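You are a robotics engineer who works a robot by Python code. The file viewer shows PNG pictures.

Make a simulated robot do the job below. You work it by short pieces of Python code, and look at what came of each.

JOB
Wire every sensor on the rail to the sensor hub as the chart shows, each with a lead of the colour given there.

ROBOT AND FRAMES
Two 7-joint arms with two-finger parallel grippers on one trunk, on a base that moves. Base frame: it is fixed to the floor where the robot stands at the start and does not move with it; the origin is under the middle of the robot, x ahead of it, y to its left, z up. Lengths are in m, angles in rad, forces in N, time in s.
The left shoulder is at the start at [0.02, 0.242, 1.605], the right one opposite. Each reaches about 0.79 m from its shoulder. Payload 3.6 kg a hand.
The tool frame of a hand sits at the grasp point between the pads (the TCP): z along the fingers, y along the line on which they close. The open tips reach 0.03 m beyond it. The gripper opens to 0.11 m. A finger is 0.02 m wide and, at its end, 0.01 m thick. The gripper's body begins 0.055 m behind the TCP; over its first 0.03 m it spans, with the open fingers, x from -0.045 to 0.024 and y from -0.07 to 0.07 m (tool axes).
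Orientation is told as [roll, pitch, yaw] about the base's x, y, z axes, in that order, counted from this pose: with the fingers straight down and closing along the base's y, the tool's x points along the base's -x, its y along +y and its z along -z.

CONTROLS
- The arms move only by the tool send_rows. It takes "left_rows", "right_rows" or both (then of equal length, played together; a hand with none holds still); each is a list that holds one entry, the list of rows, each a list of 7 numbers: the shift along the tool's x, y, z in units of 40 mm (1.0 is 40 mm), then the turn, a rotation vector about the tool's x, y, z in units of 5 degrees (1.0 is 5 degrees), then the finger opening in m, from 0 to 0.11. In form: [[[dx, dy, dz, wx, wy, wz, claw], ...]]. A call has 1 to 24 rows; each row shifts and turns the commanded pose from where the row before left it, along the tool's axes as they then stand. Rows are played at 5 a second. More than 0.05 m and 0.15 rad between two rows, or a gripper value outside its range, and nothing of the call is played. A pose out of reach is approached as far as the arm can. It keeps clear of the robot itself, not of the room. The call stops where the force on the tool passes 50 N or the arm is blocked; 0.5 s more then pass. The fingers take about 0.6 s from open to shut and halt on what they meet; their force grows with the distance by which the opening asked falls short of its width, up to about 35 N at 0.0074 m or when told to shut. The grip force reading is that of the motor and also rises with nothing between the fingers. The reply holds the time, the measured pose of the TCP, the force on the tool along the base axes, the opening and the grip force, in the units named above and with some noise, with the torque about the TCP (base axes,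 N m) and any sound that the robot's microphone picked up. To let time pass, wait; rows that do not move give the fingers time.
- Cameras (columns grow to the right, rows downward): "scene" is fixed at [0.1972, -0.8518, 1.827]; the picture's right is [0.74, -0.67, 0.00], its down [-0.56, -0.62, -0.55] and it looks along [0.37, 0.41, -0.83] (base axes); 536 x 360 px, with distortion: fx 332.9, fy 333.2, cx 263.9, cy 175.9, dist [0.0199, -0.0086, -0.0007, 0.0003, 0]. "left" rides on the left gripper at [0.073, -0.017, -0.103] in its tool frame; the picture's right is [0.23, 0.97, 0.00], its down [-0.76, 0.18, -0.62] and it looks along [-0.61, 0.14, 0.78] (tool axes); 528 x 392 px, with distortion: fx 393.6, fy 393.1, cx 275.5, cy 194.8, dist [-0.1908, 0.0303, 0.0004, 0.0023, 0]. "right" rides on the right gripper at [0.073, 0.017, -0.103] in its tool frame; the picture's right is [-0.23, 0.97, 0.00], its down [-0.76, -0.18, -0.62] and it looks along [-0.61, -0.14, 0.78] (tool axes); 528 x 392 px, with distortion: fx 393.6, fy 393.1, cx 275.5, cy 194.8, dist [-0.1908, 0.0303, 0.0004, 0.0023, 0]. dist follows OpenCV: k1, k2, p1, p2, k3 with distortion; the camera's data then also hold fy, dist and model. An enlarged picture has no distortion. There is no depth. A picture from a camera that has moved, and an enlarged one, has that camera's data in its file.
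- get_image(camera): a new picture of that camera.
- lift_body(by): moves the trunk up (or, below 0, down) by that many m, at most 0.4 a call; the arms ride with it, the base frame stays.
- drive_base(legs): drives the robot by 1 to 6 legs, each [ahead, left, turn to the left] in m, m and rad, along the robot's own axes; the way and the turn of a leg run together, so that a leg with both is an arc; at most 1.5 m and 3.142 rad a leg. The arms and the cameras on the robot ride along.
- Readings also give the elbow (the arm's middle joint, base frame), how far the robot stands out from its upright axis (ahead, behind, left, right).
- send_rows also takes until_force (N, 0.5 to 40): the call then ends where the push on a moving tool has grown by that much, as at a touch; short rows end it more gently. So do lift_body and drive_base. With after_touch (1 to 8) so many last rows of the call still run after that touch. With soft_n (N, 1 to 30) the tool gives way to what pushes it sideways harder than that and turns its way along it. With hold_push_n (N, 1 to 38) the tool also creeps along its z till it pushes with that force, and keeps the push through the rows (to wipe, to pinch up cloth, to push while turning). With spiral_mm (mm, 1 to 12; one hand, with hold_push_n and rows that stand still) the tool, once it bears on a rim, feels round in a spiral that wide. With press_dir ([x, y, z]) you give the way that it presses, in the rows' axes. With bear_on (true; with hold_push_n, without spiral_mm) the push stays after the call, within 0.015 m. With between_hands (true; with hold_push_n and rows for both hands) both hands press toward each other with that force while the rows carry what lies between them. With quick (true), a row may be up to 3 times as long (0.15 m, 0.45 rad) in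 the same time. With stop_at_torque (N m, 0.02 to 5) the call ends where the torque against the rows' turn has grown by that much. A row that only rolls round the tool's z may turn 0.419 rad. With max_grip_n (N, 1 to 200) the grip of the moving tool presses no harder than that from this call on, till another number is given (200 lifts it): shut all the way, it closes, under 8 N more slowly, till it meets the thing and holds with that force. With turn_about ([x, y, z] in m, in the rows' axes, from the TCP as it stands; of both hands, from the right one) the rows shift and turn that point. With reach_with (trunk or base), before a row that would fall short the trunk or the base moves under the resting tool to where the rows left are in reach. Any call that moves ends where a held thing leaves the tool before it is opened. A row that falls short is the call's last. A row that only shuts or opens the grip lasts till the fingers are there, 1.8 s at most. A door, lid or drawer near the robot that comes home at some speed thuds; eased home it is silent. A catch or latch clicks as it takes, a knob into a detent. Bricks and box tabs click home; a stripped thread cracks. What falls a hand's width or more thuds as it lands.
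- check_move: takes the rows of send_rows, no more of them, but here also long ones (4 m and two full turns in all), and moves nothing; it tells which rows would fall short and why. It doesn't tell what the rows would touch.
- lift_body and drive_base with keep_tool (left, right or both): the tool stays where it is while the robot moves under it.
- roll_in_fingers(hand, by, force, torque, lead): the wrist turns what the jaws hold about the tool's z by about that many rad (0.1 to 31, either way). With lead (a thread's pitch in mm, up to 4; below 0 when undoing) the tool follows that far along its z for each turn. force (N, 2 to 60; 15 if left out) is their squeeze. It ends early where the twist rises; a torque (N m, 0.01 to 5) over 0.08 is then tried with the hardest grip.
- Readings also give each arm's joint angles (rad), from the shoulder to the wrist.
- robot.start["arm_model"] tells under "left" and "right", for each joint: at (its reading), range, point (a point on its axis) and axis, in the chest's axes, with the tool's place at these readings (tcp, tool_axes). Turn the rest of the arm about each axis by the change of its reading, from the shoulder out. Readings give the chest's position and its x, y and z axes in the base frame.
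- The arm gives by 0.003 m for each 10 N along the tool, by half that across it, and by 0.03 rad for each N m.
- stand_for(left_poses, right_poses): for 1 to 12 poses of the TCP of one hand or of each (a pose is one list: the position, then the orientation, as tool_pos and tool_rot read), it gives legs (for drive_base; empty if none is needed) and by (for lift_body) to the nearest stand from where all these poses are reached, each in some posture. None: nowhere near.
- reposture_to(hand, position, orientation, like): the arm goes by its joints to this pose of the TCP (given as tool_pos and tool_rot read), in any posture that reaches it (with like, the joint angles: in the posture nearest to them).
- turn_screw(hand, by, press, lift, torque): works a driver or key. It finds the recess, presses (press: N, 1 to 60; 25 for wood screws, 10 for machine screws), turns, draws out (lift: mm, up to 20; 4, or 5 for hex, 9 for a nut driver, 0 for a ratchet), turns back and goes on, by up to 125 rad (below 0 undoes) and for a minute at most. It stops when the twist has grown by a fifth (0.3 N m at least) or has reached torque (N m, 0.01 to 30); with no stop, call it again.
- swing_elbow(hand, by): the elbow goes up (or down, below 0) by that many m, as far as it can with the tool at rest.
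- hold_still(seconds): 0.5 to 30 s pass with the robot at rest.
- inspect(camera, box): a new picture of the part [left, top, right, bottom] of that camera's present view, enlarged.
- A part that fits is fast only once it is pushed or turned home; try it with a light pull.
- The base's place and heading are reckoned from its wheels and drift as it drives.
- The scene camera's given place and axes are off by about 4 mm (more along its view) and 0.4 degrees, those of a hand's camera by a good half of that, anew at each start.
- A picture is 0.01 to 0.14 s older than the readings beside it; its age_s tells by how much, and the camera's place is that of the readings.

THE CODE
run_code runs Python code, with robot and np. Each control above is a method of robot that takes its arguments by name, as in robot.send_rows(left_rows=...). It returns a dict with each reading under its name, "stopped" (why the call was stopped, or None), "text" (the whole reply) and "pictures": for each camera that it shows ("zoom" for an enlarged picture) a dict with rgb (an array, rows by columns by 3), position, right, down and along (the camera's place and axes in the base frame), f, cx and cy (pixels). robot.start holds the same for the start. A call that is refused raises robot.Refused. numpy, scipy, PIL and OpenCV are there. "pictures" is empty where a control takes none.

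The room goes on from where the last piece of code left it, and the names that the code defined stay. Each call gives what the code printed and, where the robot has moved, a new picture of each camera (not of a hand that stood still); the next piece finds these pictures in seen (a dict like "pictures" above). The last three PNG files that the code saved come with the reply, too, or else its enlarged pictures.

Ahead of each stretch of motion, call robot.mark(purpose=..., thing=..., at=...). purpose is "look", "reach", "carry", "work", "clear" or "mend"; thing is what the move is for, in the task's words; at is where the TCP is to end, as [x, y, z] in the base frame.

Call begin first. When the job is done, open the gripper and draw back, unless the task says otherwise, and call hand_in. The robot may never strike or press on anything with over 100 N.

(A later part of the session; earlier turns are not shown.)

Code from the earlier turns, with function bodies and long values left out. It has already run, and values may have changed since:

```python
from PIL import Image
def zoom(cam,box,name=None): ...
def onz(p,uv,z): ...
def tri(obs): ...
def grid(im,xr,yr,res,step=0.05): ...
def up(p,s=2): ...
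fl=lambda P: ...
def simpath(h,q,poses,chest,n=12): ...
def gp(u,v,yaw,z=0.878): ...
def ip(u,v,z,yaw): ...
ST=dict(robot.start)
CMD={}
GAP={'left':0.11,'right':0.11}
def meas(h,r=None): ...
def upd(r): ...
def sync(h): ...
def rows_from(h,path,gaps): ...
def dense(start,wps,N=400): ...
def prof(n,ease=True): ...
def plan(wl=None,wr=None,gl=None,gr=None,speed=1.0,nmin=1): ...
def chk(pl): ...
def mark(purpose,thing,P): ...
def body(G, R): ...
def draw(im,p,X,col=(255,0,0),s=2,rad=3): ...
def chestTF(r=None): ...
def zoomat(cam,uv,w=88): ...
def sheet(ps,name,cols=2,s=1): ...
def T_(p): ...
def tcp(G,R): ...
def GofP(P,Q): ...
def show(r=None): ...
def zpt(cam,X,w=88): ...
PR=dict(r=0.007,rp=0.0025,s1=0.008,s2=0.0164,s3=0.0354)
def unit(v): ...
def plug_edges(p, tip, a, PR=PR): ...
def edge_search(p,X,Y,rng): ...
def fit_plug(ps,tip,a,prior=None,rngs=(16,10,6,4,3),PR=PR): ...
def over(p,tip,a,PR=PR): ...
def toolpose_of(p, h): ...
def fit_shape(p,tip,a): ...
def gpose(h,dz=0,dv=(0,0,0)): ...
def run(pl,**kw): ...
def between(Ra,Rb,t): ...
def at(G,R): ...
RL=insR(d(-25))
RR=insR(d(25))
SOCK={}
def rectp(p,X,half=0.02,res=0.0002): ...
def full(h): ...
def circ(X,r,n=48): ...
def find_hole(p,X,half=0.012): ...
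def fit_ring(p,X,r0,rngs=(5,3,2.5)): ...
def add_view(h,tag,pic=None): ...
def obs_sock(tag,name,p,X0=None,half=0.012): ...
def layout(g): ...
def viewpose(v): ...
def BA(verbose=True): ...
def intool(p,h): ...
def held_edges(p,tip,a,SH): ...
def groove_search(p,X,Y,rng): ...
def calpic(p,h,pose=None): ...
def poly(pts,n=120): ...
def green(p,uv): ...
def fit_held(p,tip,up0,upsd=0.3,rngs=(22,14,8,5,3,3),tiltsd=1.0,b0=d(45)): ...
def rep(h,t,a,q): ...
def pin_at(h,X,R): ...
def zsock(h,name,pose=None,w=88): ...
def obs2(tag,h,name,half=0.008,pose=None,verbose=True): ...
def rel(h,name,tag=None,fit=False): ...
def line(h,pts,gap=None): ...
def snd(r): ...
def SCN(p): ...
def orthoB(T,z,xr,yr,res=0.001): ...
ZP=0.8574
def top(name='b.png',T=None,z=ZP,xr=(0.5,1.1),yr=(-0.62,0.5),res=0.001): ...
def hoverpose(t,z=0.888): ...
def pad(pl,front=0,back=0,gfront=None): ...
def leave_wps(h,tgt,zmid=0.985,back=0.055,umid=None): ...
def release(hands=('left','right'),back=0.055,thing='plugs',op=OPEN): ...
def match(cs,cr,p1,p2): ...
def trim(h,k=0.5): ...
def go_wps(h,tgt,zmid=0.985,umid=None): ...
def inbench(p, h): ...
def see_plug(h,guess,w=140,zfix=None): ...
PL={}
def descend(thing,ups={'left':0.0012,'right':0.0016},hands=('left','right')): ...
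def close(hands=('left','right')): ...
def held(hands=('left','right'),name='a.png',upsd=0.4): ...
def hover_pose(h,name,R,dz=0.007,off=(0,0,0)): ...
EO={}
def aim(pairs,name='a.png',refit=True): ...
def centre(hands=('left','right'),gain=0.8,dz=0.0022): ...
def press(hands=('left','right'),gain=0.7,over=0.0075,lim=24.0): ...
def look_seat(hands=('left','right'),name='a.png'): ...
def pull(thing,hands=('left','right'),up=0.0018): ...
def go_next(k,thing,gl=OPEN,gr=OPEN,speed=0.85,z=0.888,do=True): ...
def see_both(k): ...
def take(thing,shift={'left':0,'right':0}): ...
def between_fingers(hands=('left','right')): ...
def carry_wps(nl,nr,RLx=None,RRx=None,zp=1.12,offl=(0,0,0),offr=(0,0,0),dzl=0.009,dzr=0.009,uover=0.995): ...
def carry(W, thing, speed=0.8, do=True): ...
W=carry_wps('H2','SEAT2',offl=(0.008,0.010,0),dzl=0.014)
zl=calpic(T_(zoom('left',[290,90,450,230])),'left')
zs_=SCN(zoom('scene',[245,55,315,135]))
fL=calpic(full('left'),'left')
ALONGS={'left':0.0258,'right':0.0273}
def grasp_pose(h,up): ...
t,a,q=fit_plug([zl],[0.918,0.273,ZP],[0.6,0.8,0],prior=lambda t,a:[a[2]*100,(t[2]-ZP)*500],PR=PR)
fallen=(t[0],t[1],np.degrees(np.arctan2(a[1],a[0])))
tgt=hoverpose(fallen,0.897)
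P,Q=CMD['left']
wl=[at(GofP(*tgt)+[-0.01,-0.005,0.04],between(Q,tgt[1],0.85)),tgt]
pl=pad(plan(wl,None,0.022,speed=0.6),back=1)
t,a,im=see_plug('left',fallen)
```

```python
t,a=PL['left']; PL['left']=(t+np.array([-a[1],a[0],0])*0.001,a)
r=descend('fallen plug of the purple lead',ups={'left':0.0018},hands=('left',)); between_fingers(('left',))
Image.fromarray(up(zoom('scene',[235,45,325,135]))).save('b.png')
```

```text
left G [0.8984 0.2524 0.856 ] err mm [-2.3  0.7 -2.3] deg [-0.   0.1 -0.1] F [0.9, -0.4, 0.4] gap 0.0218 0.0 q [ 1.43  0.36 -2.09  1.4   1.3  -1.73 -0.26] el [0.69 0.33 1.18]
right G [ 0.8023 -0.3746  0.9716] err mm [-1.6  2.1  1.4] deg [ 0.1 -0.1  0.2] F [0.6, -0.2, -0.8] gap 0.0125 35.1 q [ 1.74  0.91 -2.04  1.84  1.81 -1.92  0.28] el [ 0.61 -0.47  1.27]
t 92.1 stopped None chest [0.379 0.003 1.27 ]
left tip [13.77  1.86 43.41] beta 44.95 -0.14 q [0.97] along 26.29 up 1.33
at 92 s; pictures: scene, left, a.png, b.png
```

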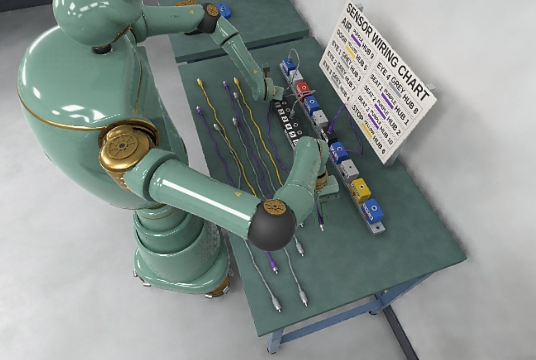

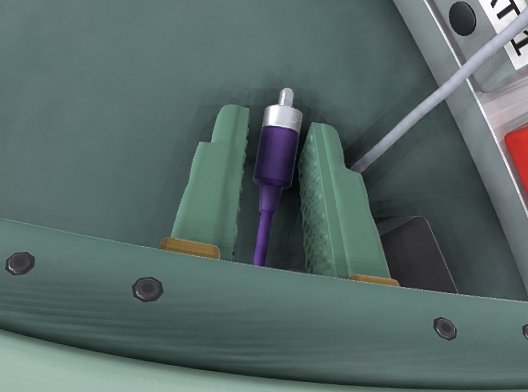

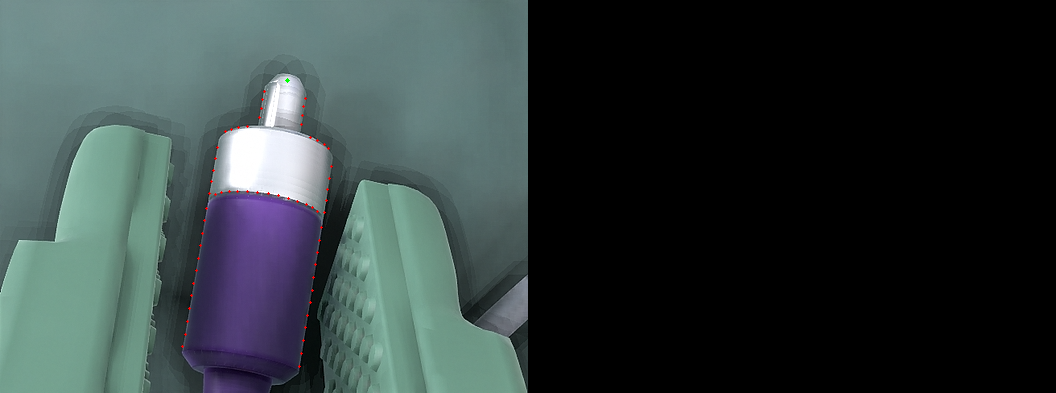

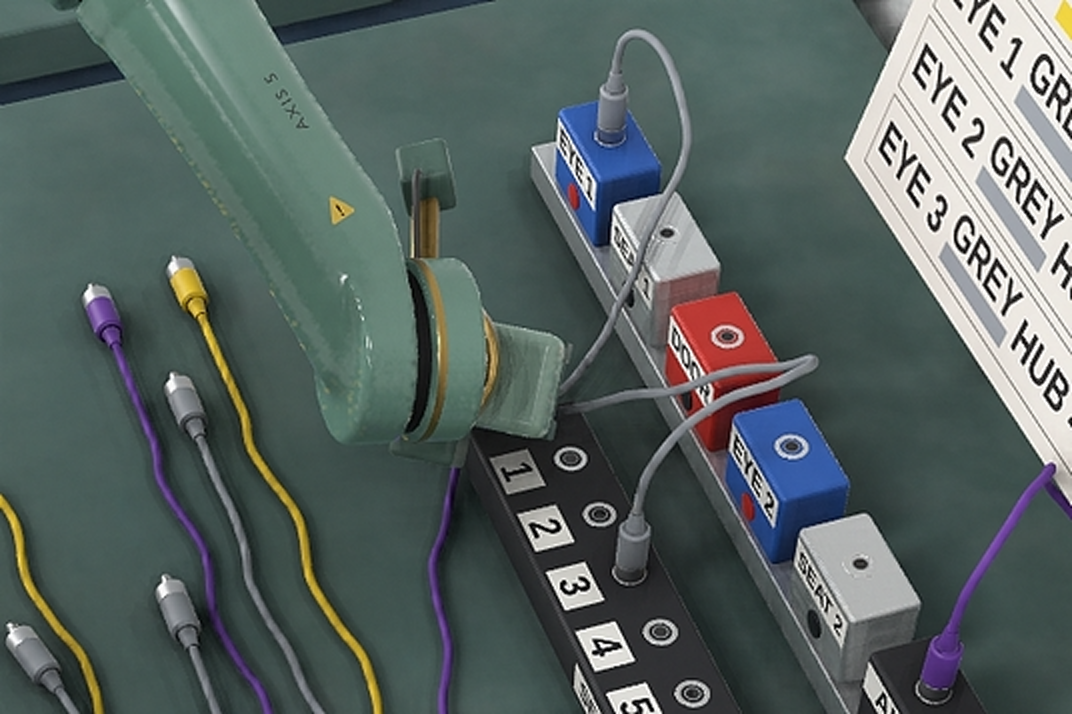

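```python
close(('left',)); held(name='b.png')
trim('right',0.5)
W=carry_wps('H2','SEAT2',offl=(0.0,0.0,0),dzl=0.02)
P,Q=CMD['left']; g=GofP(P,Q)
W['left'][0]=at(g+[-0.025,0.0,0.055],Q); W['left'][1]=at((0.85,0.225,1.04),between(Q,RL,0.5))
P,Q=CMD['right']; g=GofP(P,Q)
W['right']=[at(g+[0.002,0.05,0.02],between(Q,RR,0.12)),at((0.825,-0.17,1.06),between(Q,RR,0.5))]+W['right'][2:]
print([np.round(GofP(*w),3) for w in W['left']],[np.round(GofP(*w),3) for w in W['right']])
```

```text
[(0.0124, 35.3)]
left tip [13.56 -0.18 42.58] beta 45.76 -0.32 q 0.79 along 25.56 up 1.77
right tip [15.91 -0.17 46.07] beta 45.8 0.07 q 0.78 along 29.68 up 0.96
[array([0.876, 0.252, 0.913]), array([0.85 , 0.225, 1.04 ]), array([0.875, 0.179, 1.12 ]), array([0.995, 0.164, 1.1  ]), array([0.975, 0.147, 1.   ]), array([0.917, 0.129, 0.947]), array([0.917, 0.129, 0.927])] [array([ 0.805, -0.326,  0.991]), array([ 0.825, -0.17 ,  1.06 ]), array([ 0.875, -0.021,  1.12 ]), array([ 0.995, -0.006,  1.1  ]), array([1.002, 0.018, 1.02 ]), array([1.003, 0.028, 0.976]), array([1.003, 0.028, 0.956])]
at 93 s; pictures: scene, left, b.png
```

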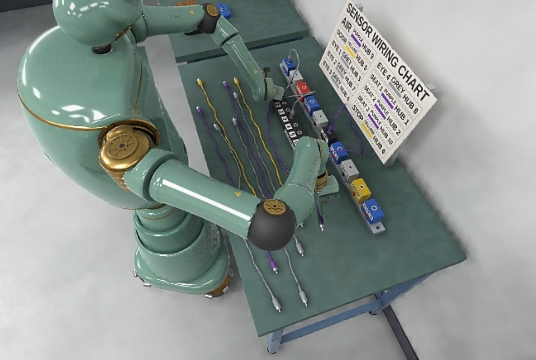

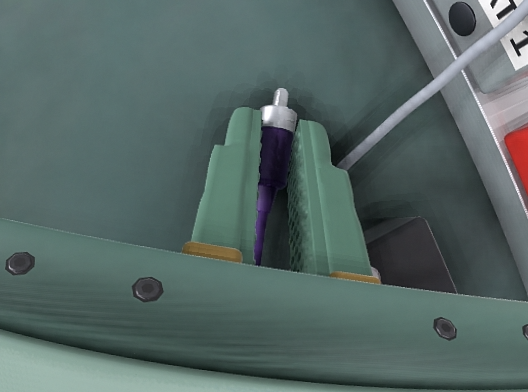

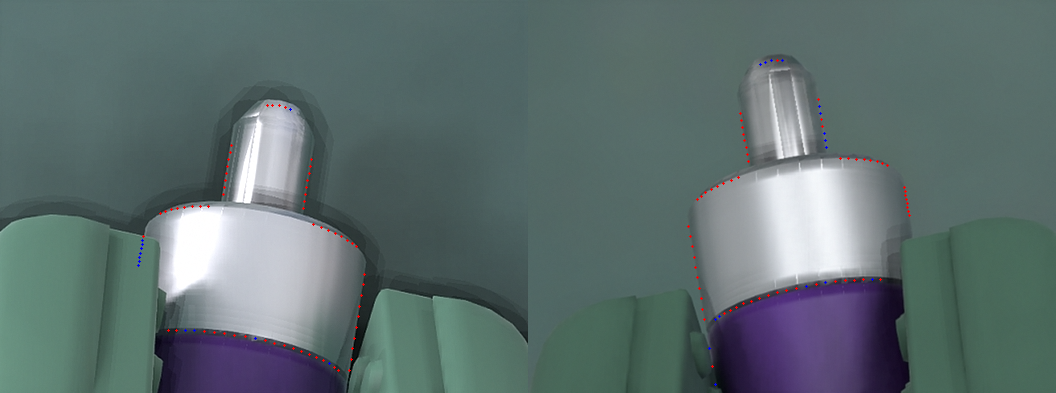

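```python
def carry1(W,thing,speed=0.8):
    p1=plan(W['left'][:3],W['right'][:3],speed=speed); r=chk(p1)
    assert 'every row' in r['text'] and min(ST['left_finger_gap'],ST['right_finger_gap'])>0.011
    mark('carry',thing,W['left'][-1][0]); r=run(p1); show(); print(snd(r)); return not r['stopped']
def carry2(W,speed=0.6):
    p2=plan(W['left'][3:-1],W['right'][3:-1],speed=speed)
    for h in p2:
        P,Q=W[h][-2]; P1=W[h][-1][0]; p2[h]=(p2[h][0]+[(P+(P1-P)*f,Q) for f in(0.35,0.65,0.87,1,1)],p2[h][1]+[GAP[h]]*5)
    r=chk(p2); assert 'every row' in r['text']
    r=run(p2); show(); print(snd(r)); return not r['stopped']
carry1(W,'purple lead for SEAT 2 and hub 2',0.7)
Image.fromarray(up(zoom('scene',[240,30,380,180]))).save('b.png')
```

```text
n 24 every row is in reach
left G [0.8757 0.1817 1.1176] err mm [ 0.7  3.1 -2.4] deg [-0.3  0.   0. ] F [-0.8, -0.3, -0.3] gap 0.0124 35.3 q [ 1.69  0.99 -1.58  2.12  1.45 -1.25  1.02] el [0.59 0.49 1.28]
right G [ 0.8742 -0.0195  1.1187] err mm [-0.8  1.9 -1.3] deg [-0.1  0.  -0.2] F [0.4, -0.1, 0.0] gap 0.0125 34.6 q [ 1.76  0.49 -1.66  1.96  1.4  -1.4   1.5 ] el [ 0.68 -0.36  1.3 ]
t 98.7 stopped None chest [0.38  0.004 1.272]
[]
at 99 s; pictures: scene, right, left, b.png
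```

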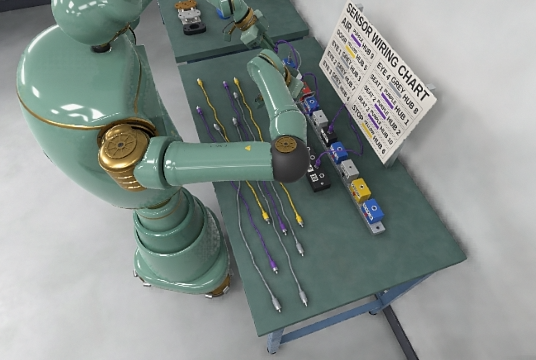

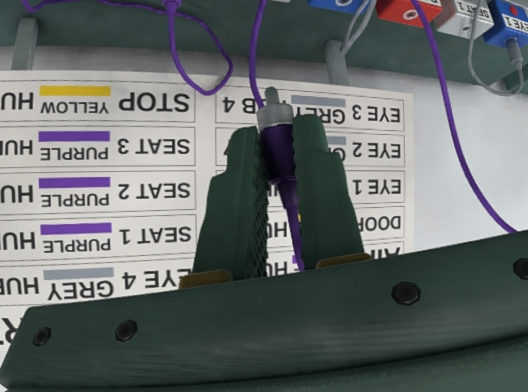

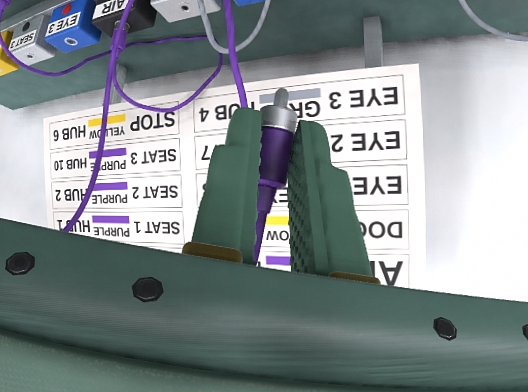

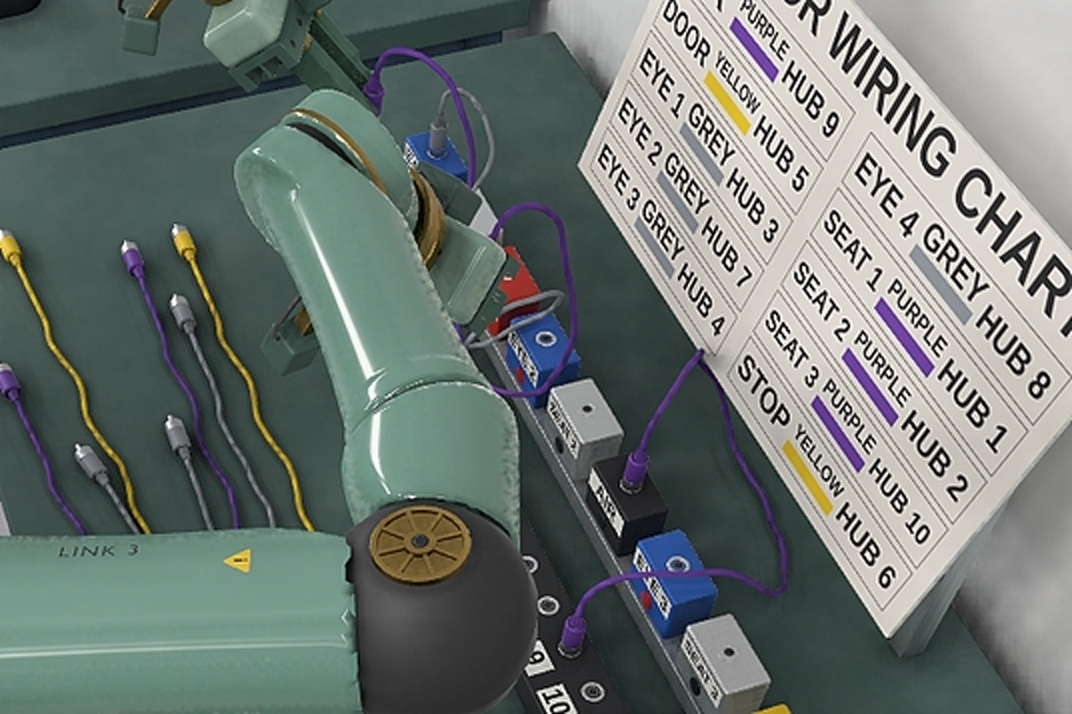

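```python
zs_=SCN(zoom('scene',[240,30,380,180])); fL=calpic(full('left'),'left'); fR=calpic(full('right'),'right')
cs=poly([(497,235),(510,210),(535,205),(560,230),(570,290),(574,340),(560,378),(530,394),(495,388)],16)/2
cl=poly([(65,230),(90,200),(104,150),(109,90),(115,40),(126,0)],200); cr=poly([(262,108),(254,80),(256,40),(265,0)],100)
match(cs,cl,zs_,fL); print(); match(cs,cr,zs_,fR)
print('grey top',tri([(zs_,(562/2,297/2)),(fL,(232,53))]),tri([(zs_,(562/2,297/2)),(fR,(345,52))]))
for z in(0.92,0.95,0.98): print(z,onz(zs_,(520/2,394/2),z))
```

```text
[[0.917, 0.048, 1.096]]
[[0.919, 0.043, 1.117]]
[[0.92, 0.024, 1.139], [0.921, 0.026, 1.136], [0.923, 0.029, 1.133]]
[]
[[0.94, 0.011, 1.128]]
[[0.947, 0.011, 1.11]]
[[0.951, 0.01, 1.093]]
[[0.954, 0.007, 1.075]]
[[0.957, 0.003, 1.06]]
[[0.959, -0.001, 1.043]]
[[0.959, -0.004, 1.027]]
[[0.957, -0.004, 1.008]]
[[0.952, -0.001, 0.991]]
[[0.943, 0.008, 0.975]]
[[0.933, 0.02, 0.966]]
[]

[]
[]
[]
[]
[]
[]
[]
[]
[]
[[0.958, -0.002, 1.044]]
[[0.963, 0.001, 1.021]]
[[0.962, 0.004, 0.998]]
[[0.958, 0.008, 0.98]]
[]
[]
[]
grey top (array([0.9997, 0.0869, 0.9814]), [0.001, 0.001]) (array([1.005 , 0.0984, 0.9722]), [0.0028, 0.0028])
0.92 [0.9585 0.057  0.92  ]
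0.95 [0.9438 0.0318 0.95  ]
0.98 [0.9291 0.0066 0.98  ]
at 99 s; pictures: 345_zoom.png
```

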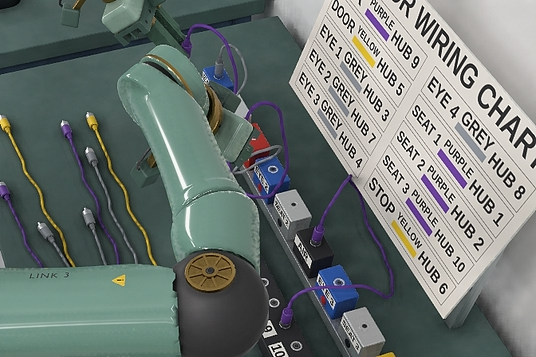

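```python
W['left'][3:4]=[at((0.925,0.172,1.17),RL),at((1.0,0.164,1.15),RL)]
W['right'][3:4]=[at((0.925,-0.014,1.17),RR),at((1.0,-0.006,1.15),RR)]
if carry2(W,0.7):
    aim([('right','SEAT2')])
    Image.fromarray(up(zoom('left',[160,0,400,180]),1.5)).save('b.png')
    Image.fromarray(up(zoom('scene',[240,30,380,180]))).save('c.png')
```

```text
n 19 every row is in reach
left G [0.917  0.1314 0.9269] err mm [-0.4  2.4  0.2] deg [ 0.1 -0.1  0.2] F [-0.4, 0.3, -0.8] gap 0.0124 34.7 q [ 1.2   0.74 -1.58  1.79  0.74 -0.92  1.26] el [0.62 0.44 1.15]
right G [1.0046 0.0282 0.9569] err mm [ 2.  -0.2  1.1] deg [ 0.  -0.2 -0. ] F [-0.3, -1.0, -0.1] gap 0.0125 34.9 q [ 1.39  0.18 -1.68  1.2   0.96 -0.89  1.2 ] el [ 0.7  -0.27  1.18]
t 102.6 stopped None chest [0.381 0.004 1.264]
[]
right tip [15.94 -0.28 46.57] beta 45.19 -0.06 q 0.41 along 30.06 up 0.63
right SEAT2 socket - pin mm [-2.11 -0.06 -9.58] q 1.0 0.84 | by readings [-2.   0.6 -9.5] | by cmd [-0.  0. -9.]
at 103 s; pictures: scene, right, left, a.png, b.png, c.png
```

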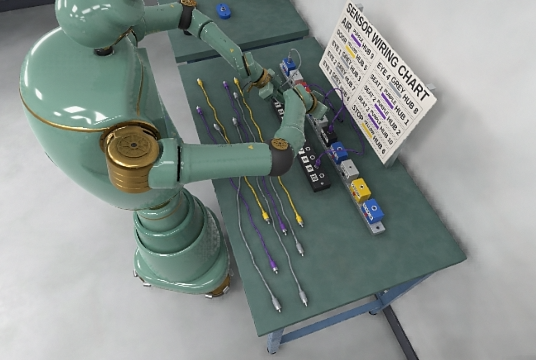

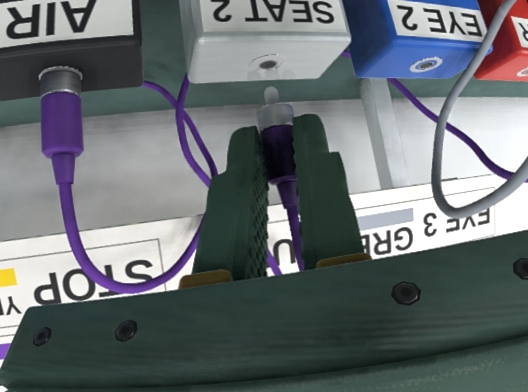

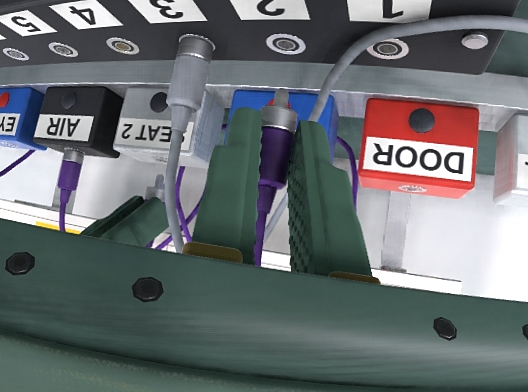

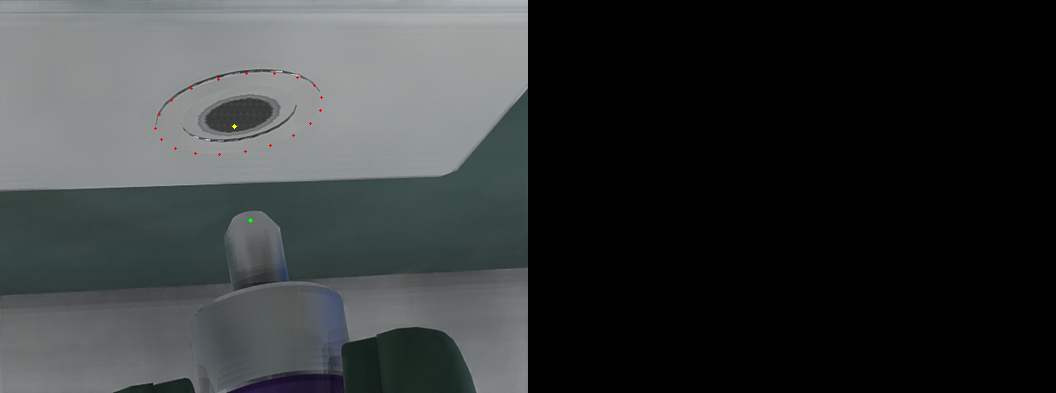

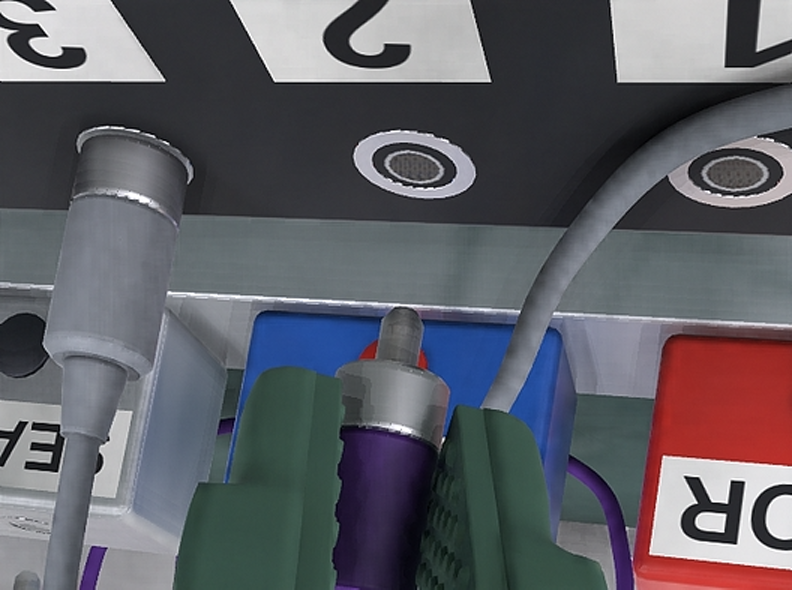

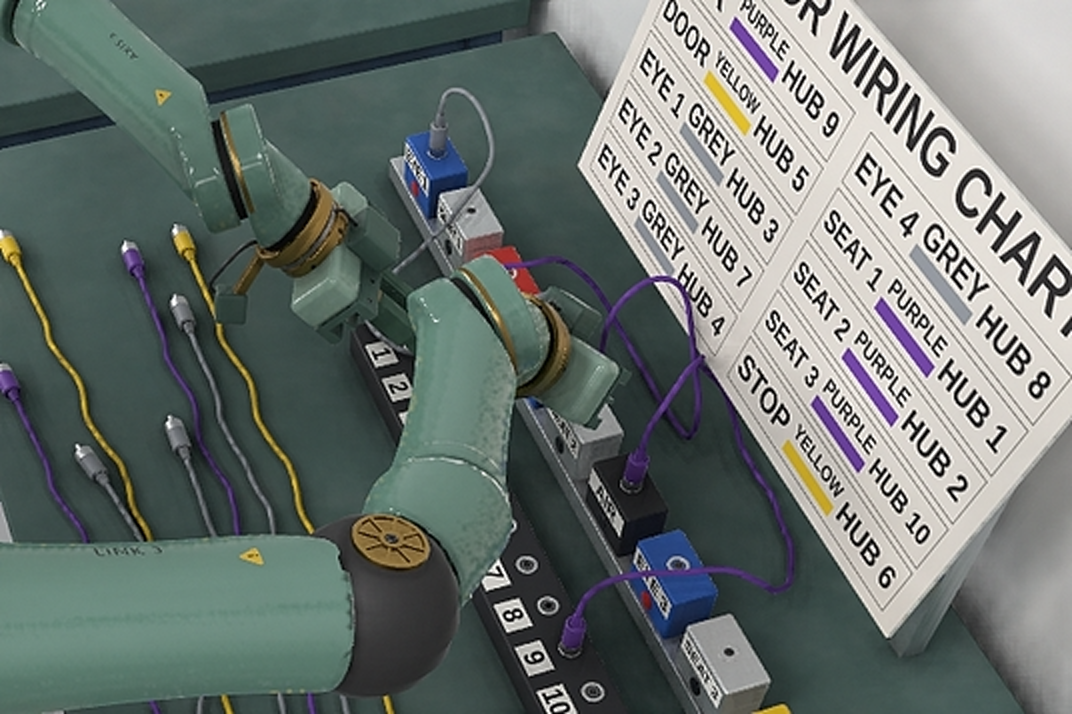

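```python
aim([('left','H2')])
def centre(hands=('left','right'),gain=0.8,dz=0.0028):
    pl={}
    for h in hands:
        e=EO[h]; c=np.array([gain*e[0],gain*e[1],0]); z=e[2]+dz
        pl.update(line(h,[c+[0,0,z*f] for f in(0.3,0.6,0.85,1,1)]))
    r=run(pl); show(); return r
mark('work','plugs into hub 2 and SEAT 2',CMD['left'][0]-[0,0,0.028])
centre(); aim([('left','H2'),('right','SEAT2')],refit=False)
```

```text
left tip [13.55  0.01 42.68] beta 45.65 -0.02 q 0.53 along 25.62 up 1.69
left H2 socket - pin mm [ -0.68  -1.63 -19.72] q 0.88 0.9 | by readings [  0.1  -2.  -20.1] | by cmd [  0.   0. -20.]
left G [0.9154 0.127  0.9078] err mm [-1.5 -0.7 -1.9] deg [ 0.1 -0.1  0.2] F [-0.2, 0.1, 0.4] gap 0.0124 34.7 q [ 1.16  0.72 -1.58  1.76  0.69 -0.9   1.27] el [0.62 0.43 1.14]
right G [1.0018 0.0265 0.9494] err mm [ 0.9 -1.8  0.3] deg [ 0.  -0.2 -0. ] F [-0.3, -0.7, -0.6] gap 0.0125 35.2 q [ 1.38  0.18 -1.68  1.2   0.94 -0.88  1.21] el [ 0.7  -0.27  1.17]
t 103.8 stopped None chest [0.38  0.004 1.264]
left H2 socket - pin mm [ 1.67  1.24 -1.79] q 0.86 0.84 | by readings [ 2.5  1.4 -1.2] | by cmd [ 0.5  1.3 -3.1]
right SEAT2 socket - pin mm [-0.06  0.51 -2.37] q 0.97 0.76 | by readings [ 0.7  1.4 -2.3] | by cmd [ 1.7  0.  -2.2]
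at 104 s; pictures: scene, right, left, a.png
```

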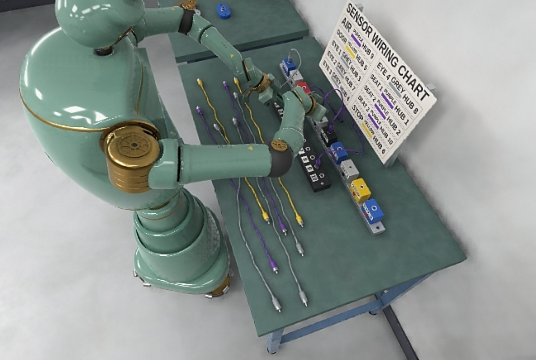

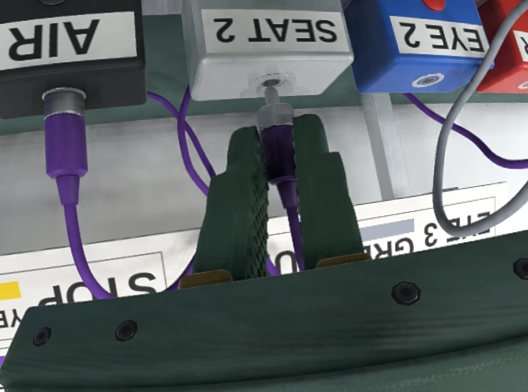

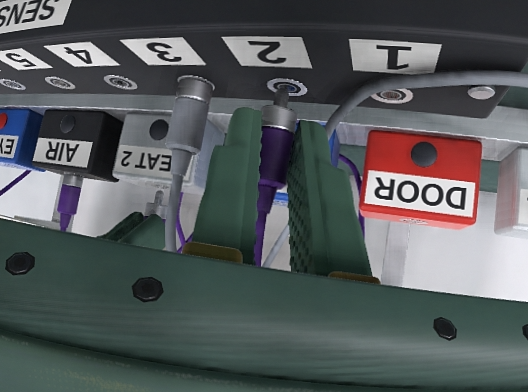

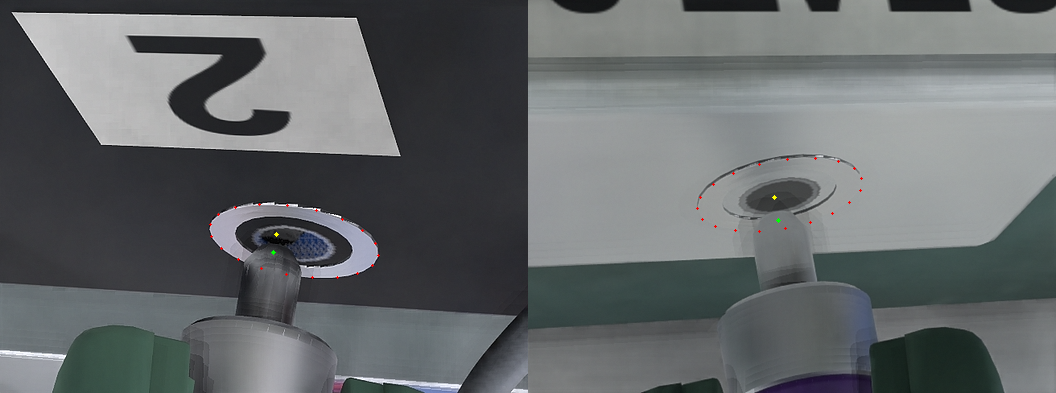

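```python
r=press(); look_seat(name='b.png')
if snd(r) and snd(r)[0].count('snap')==2:
    ok=pull('plugs in hub 2 and SEAT 2',up=0.002); look_seat()
```

```text
left G [0.9162 0.1302 0.8989] err mm [-2.   1.8  7.1] deg [-0.4 -0.8 -0. ] F [0.2, 1.0, 11.4] gap 0.0124 35.5 q [ 1.13  0.72 -1.57  1.73  0.64 -0.86  1.26] el [0.62 0.43 1.13]
right G [1.0016 0.0288 0.9368] err mm [0.6 0.1 6.2] deg [ 0.2 -0.9 -0. ] F [2.8, -1.6, 11.3] gap 0.0125 35.2 q [ 1.34  0.17 -1.68  1.17  0.89 -0.85  1.21] el [ 0.7  -0.26  1.16]
t 106.1 stopped None chest [0.379 0.004 1.265]
['heard: snap, snap']
left pull [-4.3, 0.63, -4.36] rise mm -0.6
right pull [0.92, -0.53, -6.18] rise mm 0.5
[] holds True
at 107 s; pictures: scene, right, left, b.png, a.png
```

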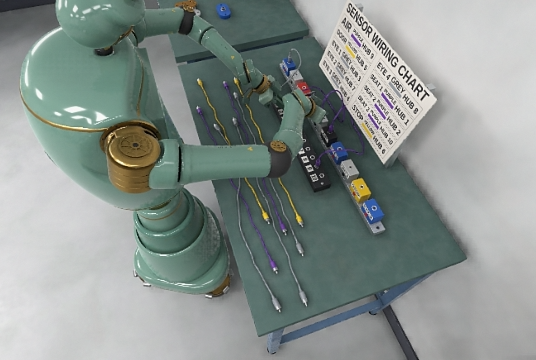

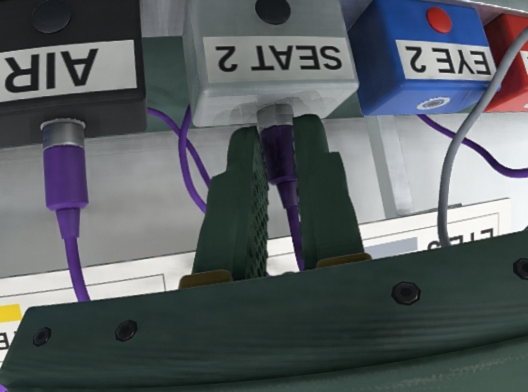

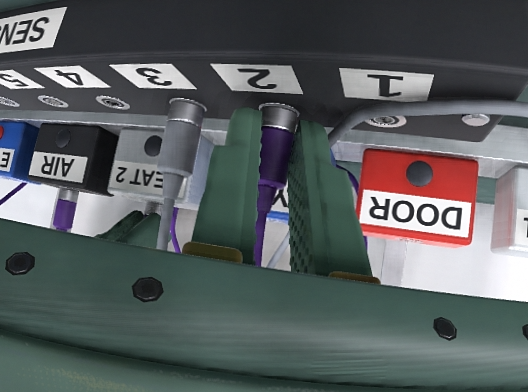

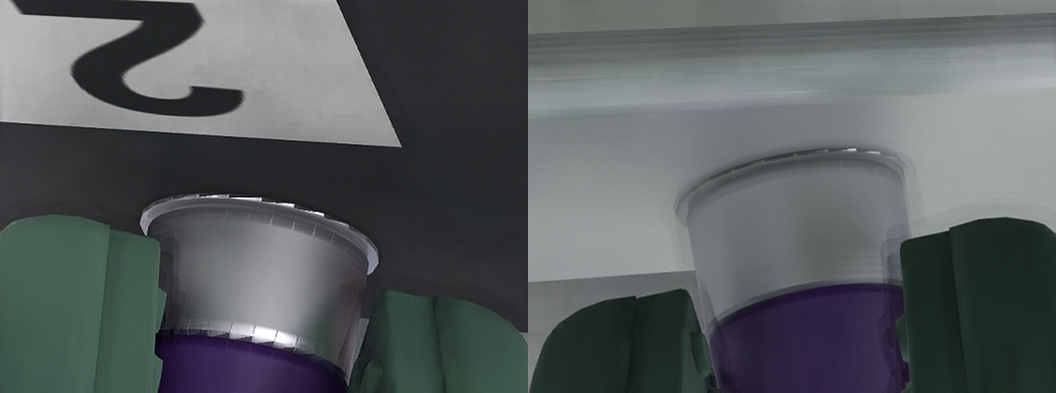

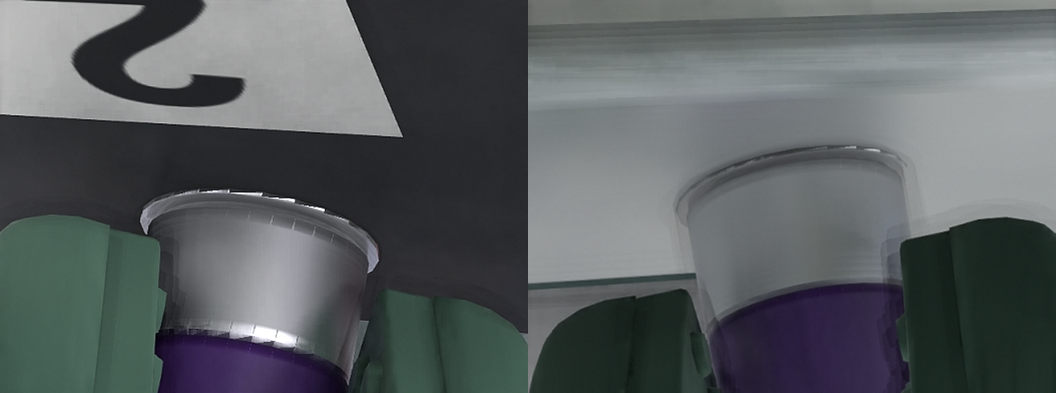

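```python
release(thing='plugs in hub 2 and SEAT 2')
Rel={h:full(h) for h in CMD}; sheet([Rel['left'],Rel['right']],'c.png')
pl=go_next(4,'first yellow lead')
Image.fromarray(up(zoom('scene',[240,30,400,200]))).save('b.png')
```

```text
left G [0.8819 0.1476 0.9397] err mm [-0.8  2.7 -0.1] deg [-0.2  0.2 -0.1] F [0.3, -0.1, -0.4] gap 0.0258 0.2 q [ 1.17  0.85 -1.55  1.96  0.74 -0.99  1.3 ] el [0.6  0.46 1.16]
right G [0.9638 0.011  0.9782] err mm [-1.8 -1.2 -0.5] deg [-0.1 -0.3 -0.2] F [0.9, -0.4, -0.5] gap 0.0255 0.1 q [ 1.39  0.32 -1.64  1.5   0.93 -1.06  1.35] el [ 0.69 -0.31  1.18]
t 110.5 stopped None chest [0.381 0.002 1.265]
[]
n 19 every row is in reach
left G [0.7816 0.3795 0.8877] err mm [ 0.1  1.9 -0.3] deg [0.1 0.  0.2] F [-0.5, 0.5, 0.4] gap 0.0258 0.1 q [ 1.51  0.72 -2.09  1.73  1.73 -2.12  0.34] el [0.65 0.43 1.21]
right G [ 0.7797 -0.3042  0.8888] err mm [0.8 3.3 0.8] deg [-0.1  0.2 -0.2] F [-0.3, 0.1, 0.0] gap 0.0255 0.1 q [ 1.59  0.48 -2.21  1.68  1.9  -2.07  0.46] el [ 0.68 -0.36  1.22]
t 114.5 stopped None chest [0.381 0.005 1.263]
[]
left tip [0.7825 0.4025 0.8575] yaw 89.4 [0.98]
right tip [ 0.7788 -0.3348  0.8567] yaw -90.3 [0.97]
at 115 s; pictures: scene, right, left, c.png, a.png, b.png
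```

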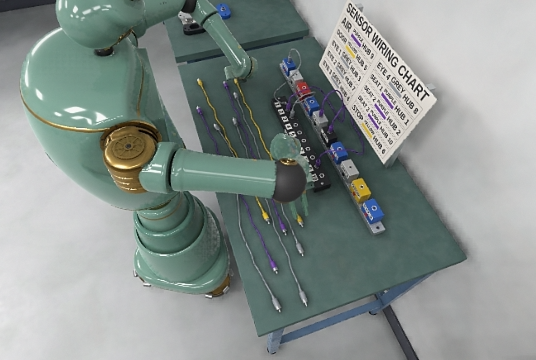

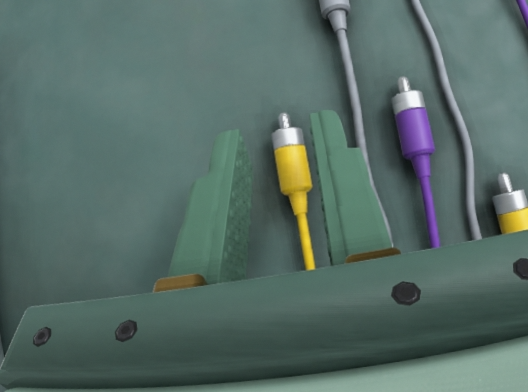

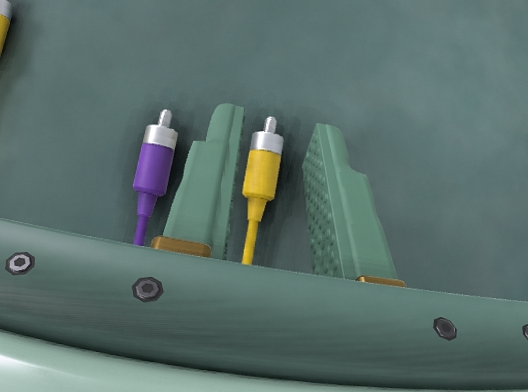

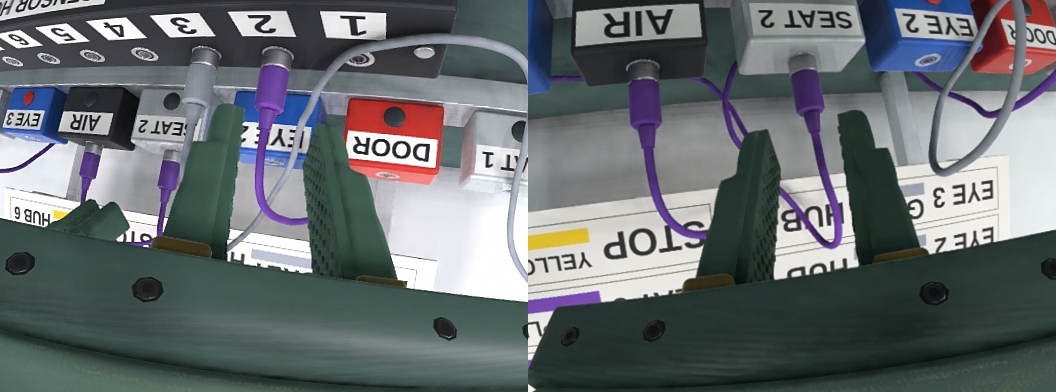

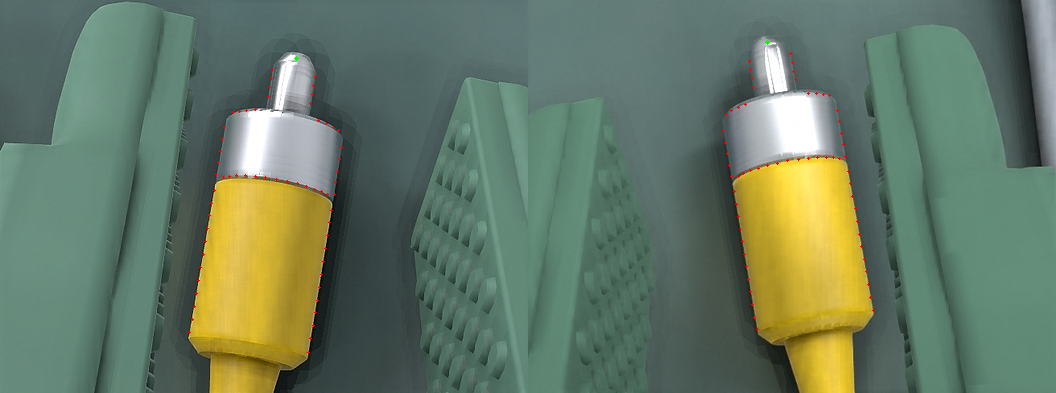

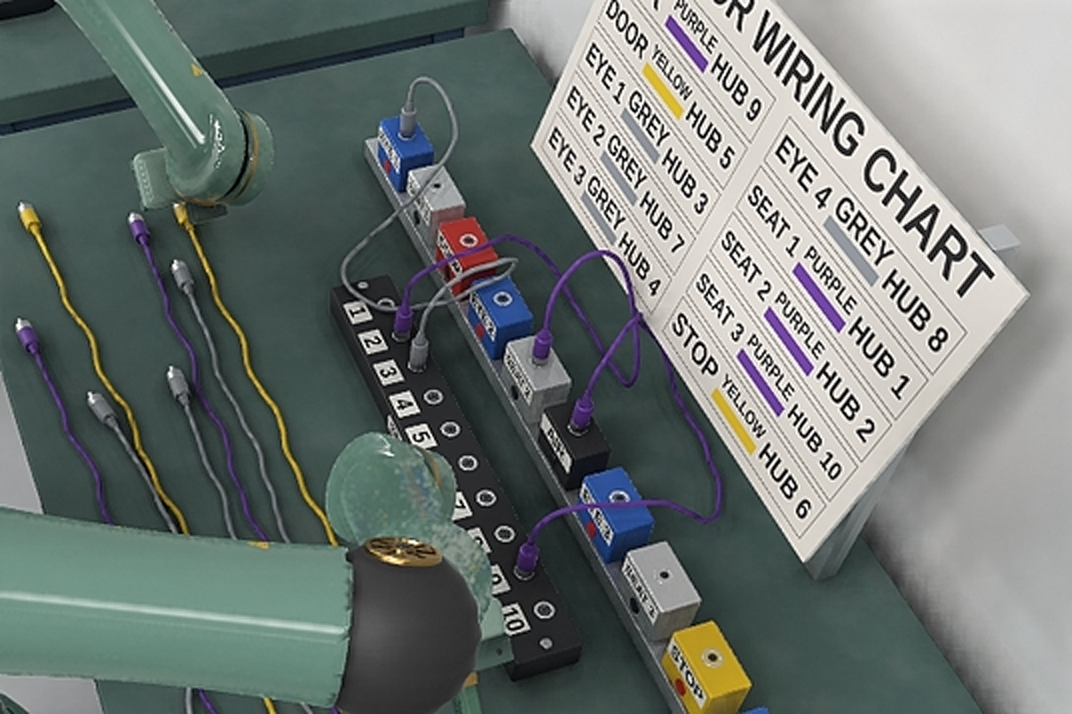

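```python
zs_=SCN(zoom('scene',[270,55,345,135])); Image.fromarray(up(zs_)).save('b.png')
rl,rr=calpic(Rel['left'],'left'),calpic(Rel['right'],'right')
sheet([up(rl)[:600,200:],up(rr)[:600,500:]],'a.png',1)
```

```text
at 115 s; pictures: b.png, a.png
```

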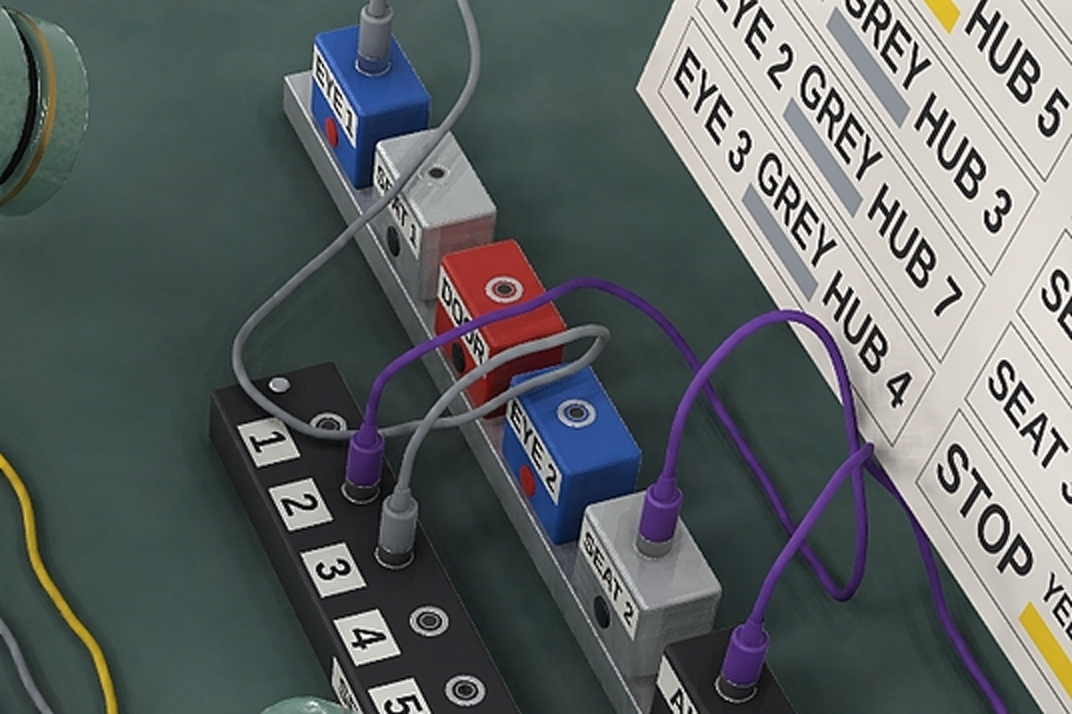

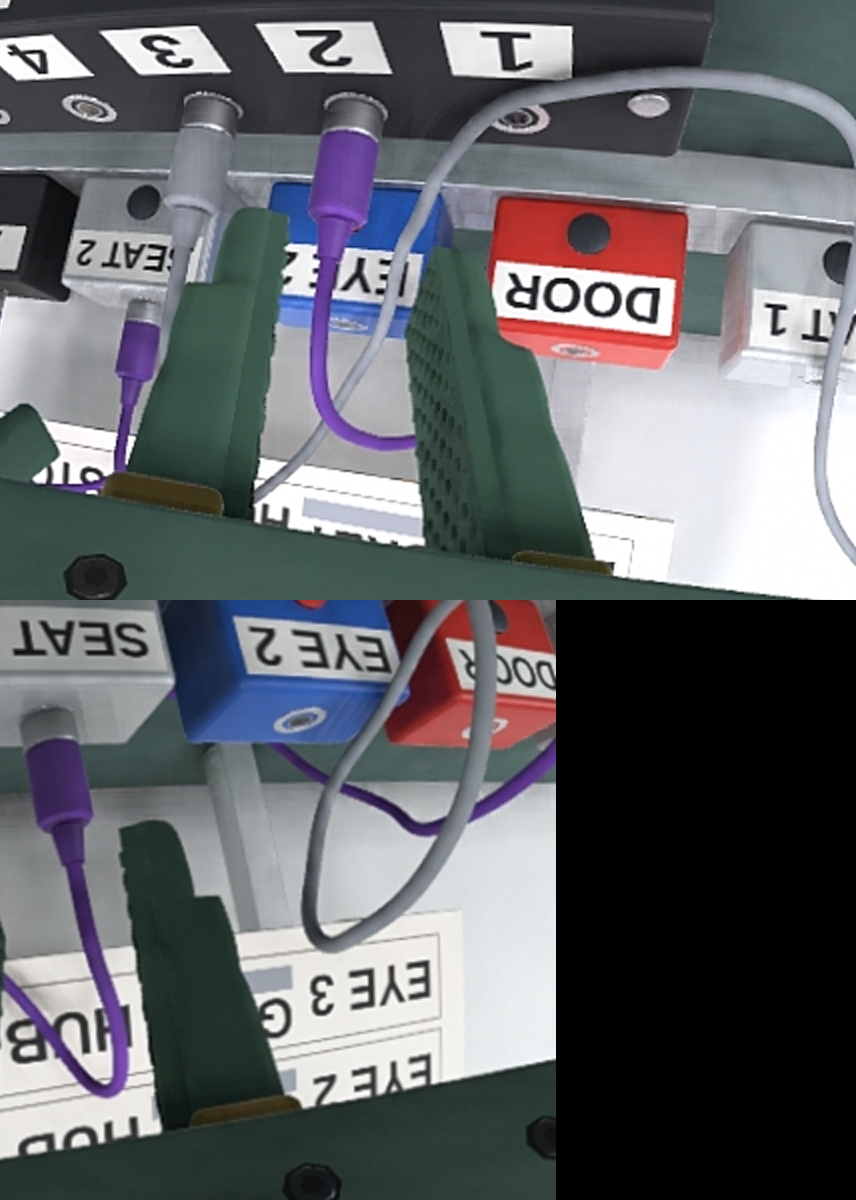

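```python
cs=poly([(370,420),(385,378),(440,340),(510,313),(575,285),(625,293),(680,345),(715,400)],14)/2
cr=(poly([(275,745),(330,785),(380,808),(420,828),(470,815),(520,780),(556,748)],200)+[500,-600])/2
cl=(poly([(330,260),(318,340),(325,405),(360,438),(415,441)],200)+[200,0])/2
print('purple'); match(cs,cr,zs_,rr); print(); match(cs[:6],cl,zs_,rl)
cs=poly([(403,490),(425,425),(470,378),(540,342),(595,329),(603,345),(570,370),(510,400),(450,422),(385,432),(320,434),(270,410),(240,370),(245,330),(300,277),(380,205),(440,135),(472,70)],30)/2
cl=(poly([(255,497),(310,445),(370,360),(405,250),(445,160),(510,108),(600,84),(700,78),(800,95),(850,140),(862,200),(845,330),(825,440),(828,510),(856,560)],400)+[200,0])/2
cr=(poly([(478,603),(484,700),(470,790),(430,870),(380,925),(330,945),(311,910),(318,820),(350,760),(410,670),(450,605)],300)+[500,-600])/2
print('grey'); match(cs[:11],cr,zs_,rr); print(); match(cs[7:],cl,zs_,rl)
```

```text
purple
[]
[]
[]
[[0.944, 0.132, 0.954]]
[[0.958, 0.132, 0.957]]
[[0.973, 0.132, 0.958]]
[[0.991, 0.139, 0.955]]
[[1.01, 0.149, 0.95]]
[[1.032, 0.157, 0.936]]
[[1.051, 0.161, 0.923]]
[[1.065, 0.158, 0.91]]
[[1.077, 0.153, 0.894]]
[]
[]

[[0.918, 0.129, 0.922]]
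[[0.921, 0.129, 0.94]]
[[0.929, 0.129, 0.951]]
[[0.943, 0.129, 0.957]]
[[0.957, 0.13, 0.959]]
[[0.973, 0.133, 0.958]]
grey
[[0.884, 0.028, 0.99], [0.884, 0.027, 0.991], [0.884, 0.026, 0.992], [0.883, 0.026, 0.993], [0.883, 0.025, 0.993], [0.883, 0.024, 0.994], [0.883, 0.024, 0.994], [0.905, 0.065, 0.946]]
[[0.924, 0.099, 0.929], [0.923, 0.097, 0.931], [0.921, 0.094, 0.934], [0.92, 0.092, 0.937], [0.908, 0.068, 0.964], [0.906, 0.065, 0.967], [0.905, 0.062, 0.97]]
[[0.943, 0.125, 0.917], [0.942, 0.122, 0.919], [0.94, 0.119, 0.923], [0.938, 0.115, 0.927], [0.936, 0.111, 0.932], [0.933, 0.105, 0.939]]
[[0.943, 0.108, 0.949], [0.942, 0.106, 0.952], [0.941, 0.104, 0.954], [0.94, 0.102, 0.956], [0.939, 0.1, 0.958], [0.938, 0.098, 0.959], [0.938, 0.097, 0.961], [0.937, 0.095, 0.962], [0.936, 0.094, 0.964], [0.936, 0.092, 0.966]]
[[0.946, 0.089, 0.977]]
[[0.959, 0.088, 0.984], [1.023, 0.202, 0.863]]
[[0.974, 0.086, 0.987], [1.032, 0.187, 0.881]]
[[0.992, 0.089, 0.984], [1.04, 0.168, 0.9]]
[[1.003, 0.098, 0.96], [1.004, 0.1, 0.958], [1.006, 0.103, 0.955], [1.007, 0.104, 0.953], [1.008, 0.106, 0.951], [1.009, 0.108, 0.949], [1.01, 0.109, 0.947], [1.011, 0.111, 0.945], [1.013, 0.114, 0.942]]
[[0.974, 0.074, 0.979], [0.975, 0.076, 0.977], [0.999, 0.116, 0.933]]
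[[0.952, 0.059, 0.99], [0.985, 0.118, 0.926]]

[[1.123, 0.305, 0.754]]
[[1.01, 0.108, 0.948], [1.124, 0.296, 0.745]]
[[1.001, 0.12, 0.929], [1.093, 0.276, 0.759]]
[[0.99, 0.126, 0.918], [1.064, 0.255, 0.775]]
[[0.977, 0.131, 0.909], [1.036, 0.237, 0.792]]
[[0.964, 0.136, 0.901], [1.007, 0.218, 0.811]]
[[0.949, 0.141, 0.895], [0.98, 0.201, 0.83]]
[[0.935, 0.147, 0.892], [0.955, 0.188, 0.847]]
[[0.92, 0.155, 0.889], [0.926, 0.168, 0.873], [0.927, 0.17, 0.872], [0.928, 0.172, 0.87], [0.93, 0.176, 0.866]]
[[0.907, 0.164, 0.887]]
[[0.889, 0.162, 0.903], [0.893, 0.172, 0.892], [0.894, 0.173, 0.891], [0.894, 0.174, 0.89], [0.895, 0.175, 0.889], [0.896, 0.177, 0.887]]
[[0.874, 0.16, 0.925], [0.89, 0.198, 0.885]]
[[0.869, 0.158, 0.948], [0.897, 0.225, 0.88]]
[[0.908, 0.243, 0.881]]
[[0.925, 0.252, 0.883]]
[[0.942, 0.259, 0.887]]
[[0.957, 0.262, 0.894]]
[[0.971, 0.265, 0.902]]
[[0.985, 0.268, 0.911]]
[[0.997, 0.269, 0.922]]
[[1.008, 0.272, 0.933]]
[[1.018, 0.276, 0.946]]
[[1.026, 0.281, 0.958]]
at 115 s; pictures: none, as the robot has not moved
```

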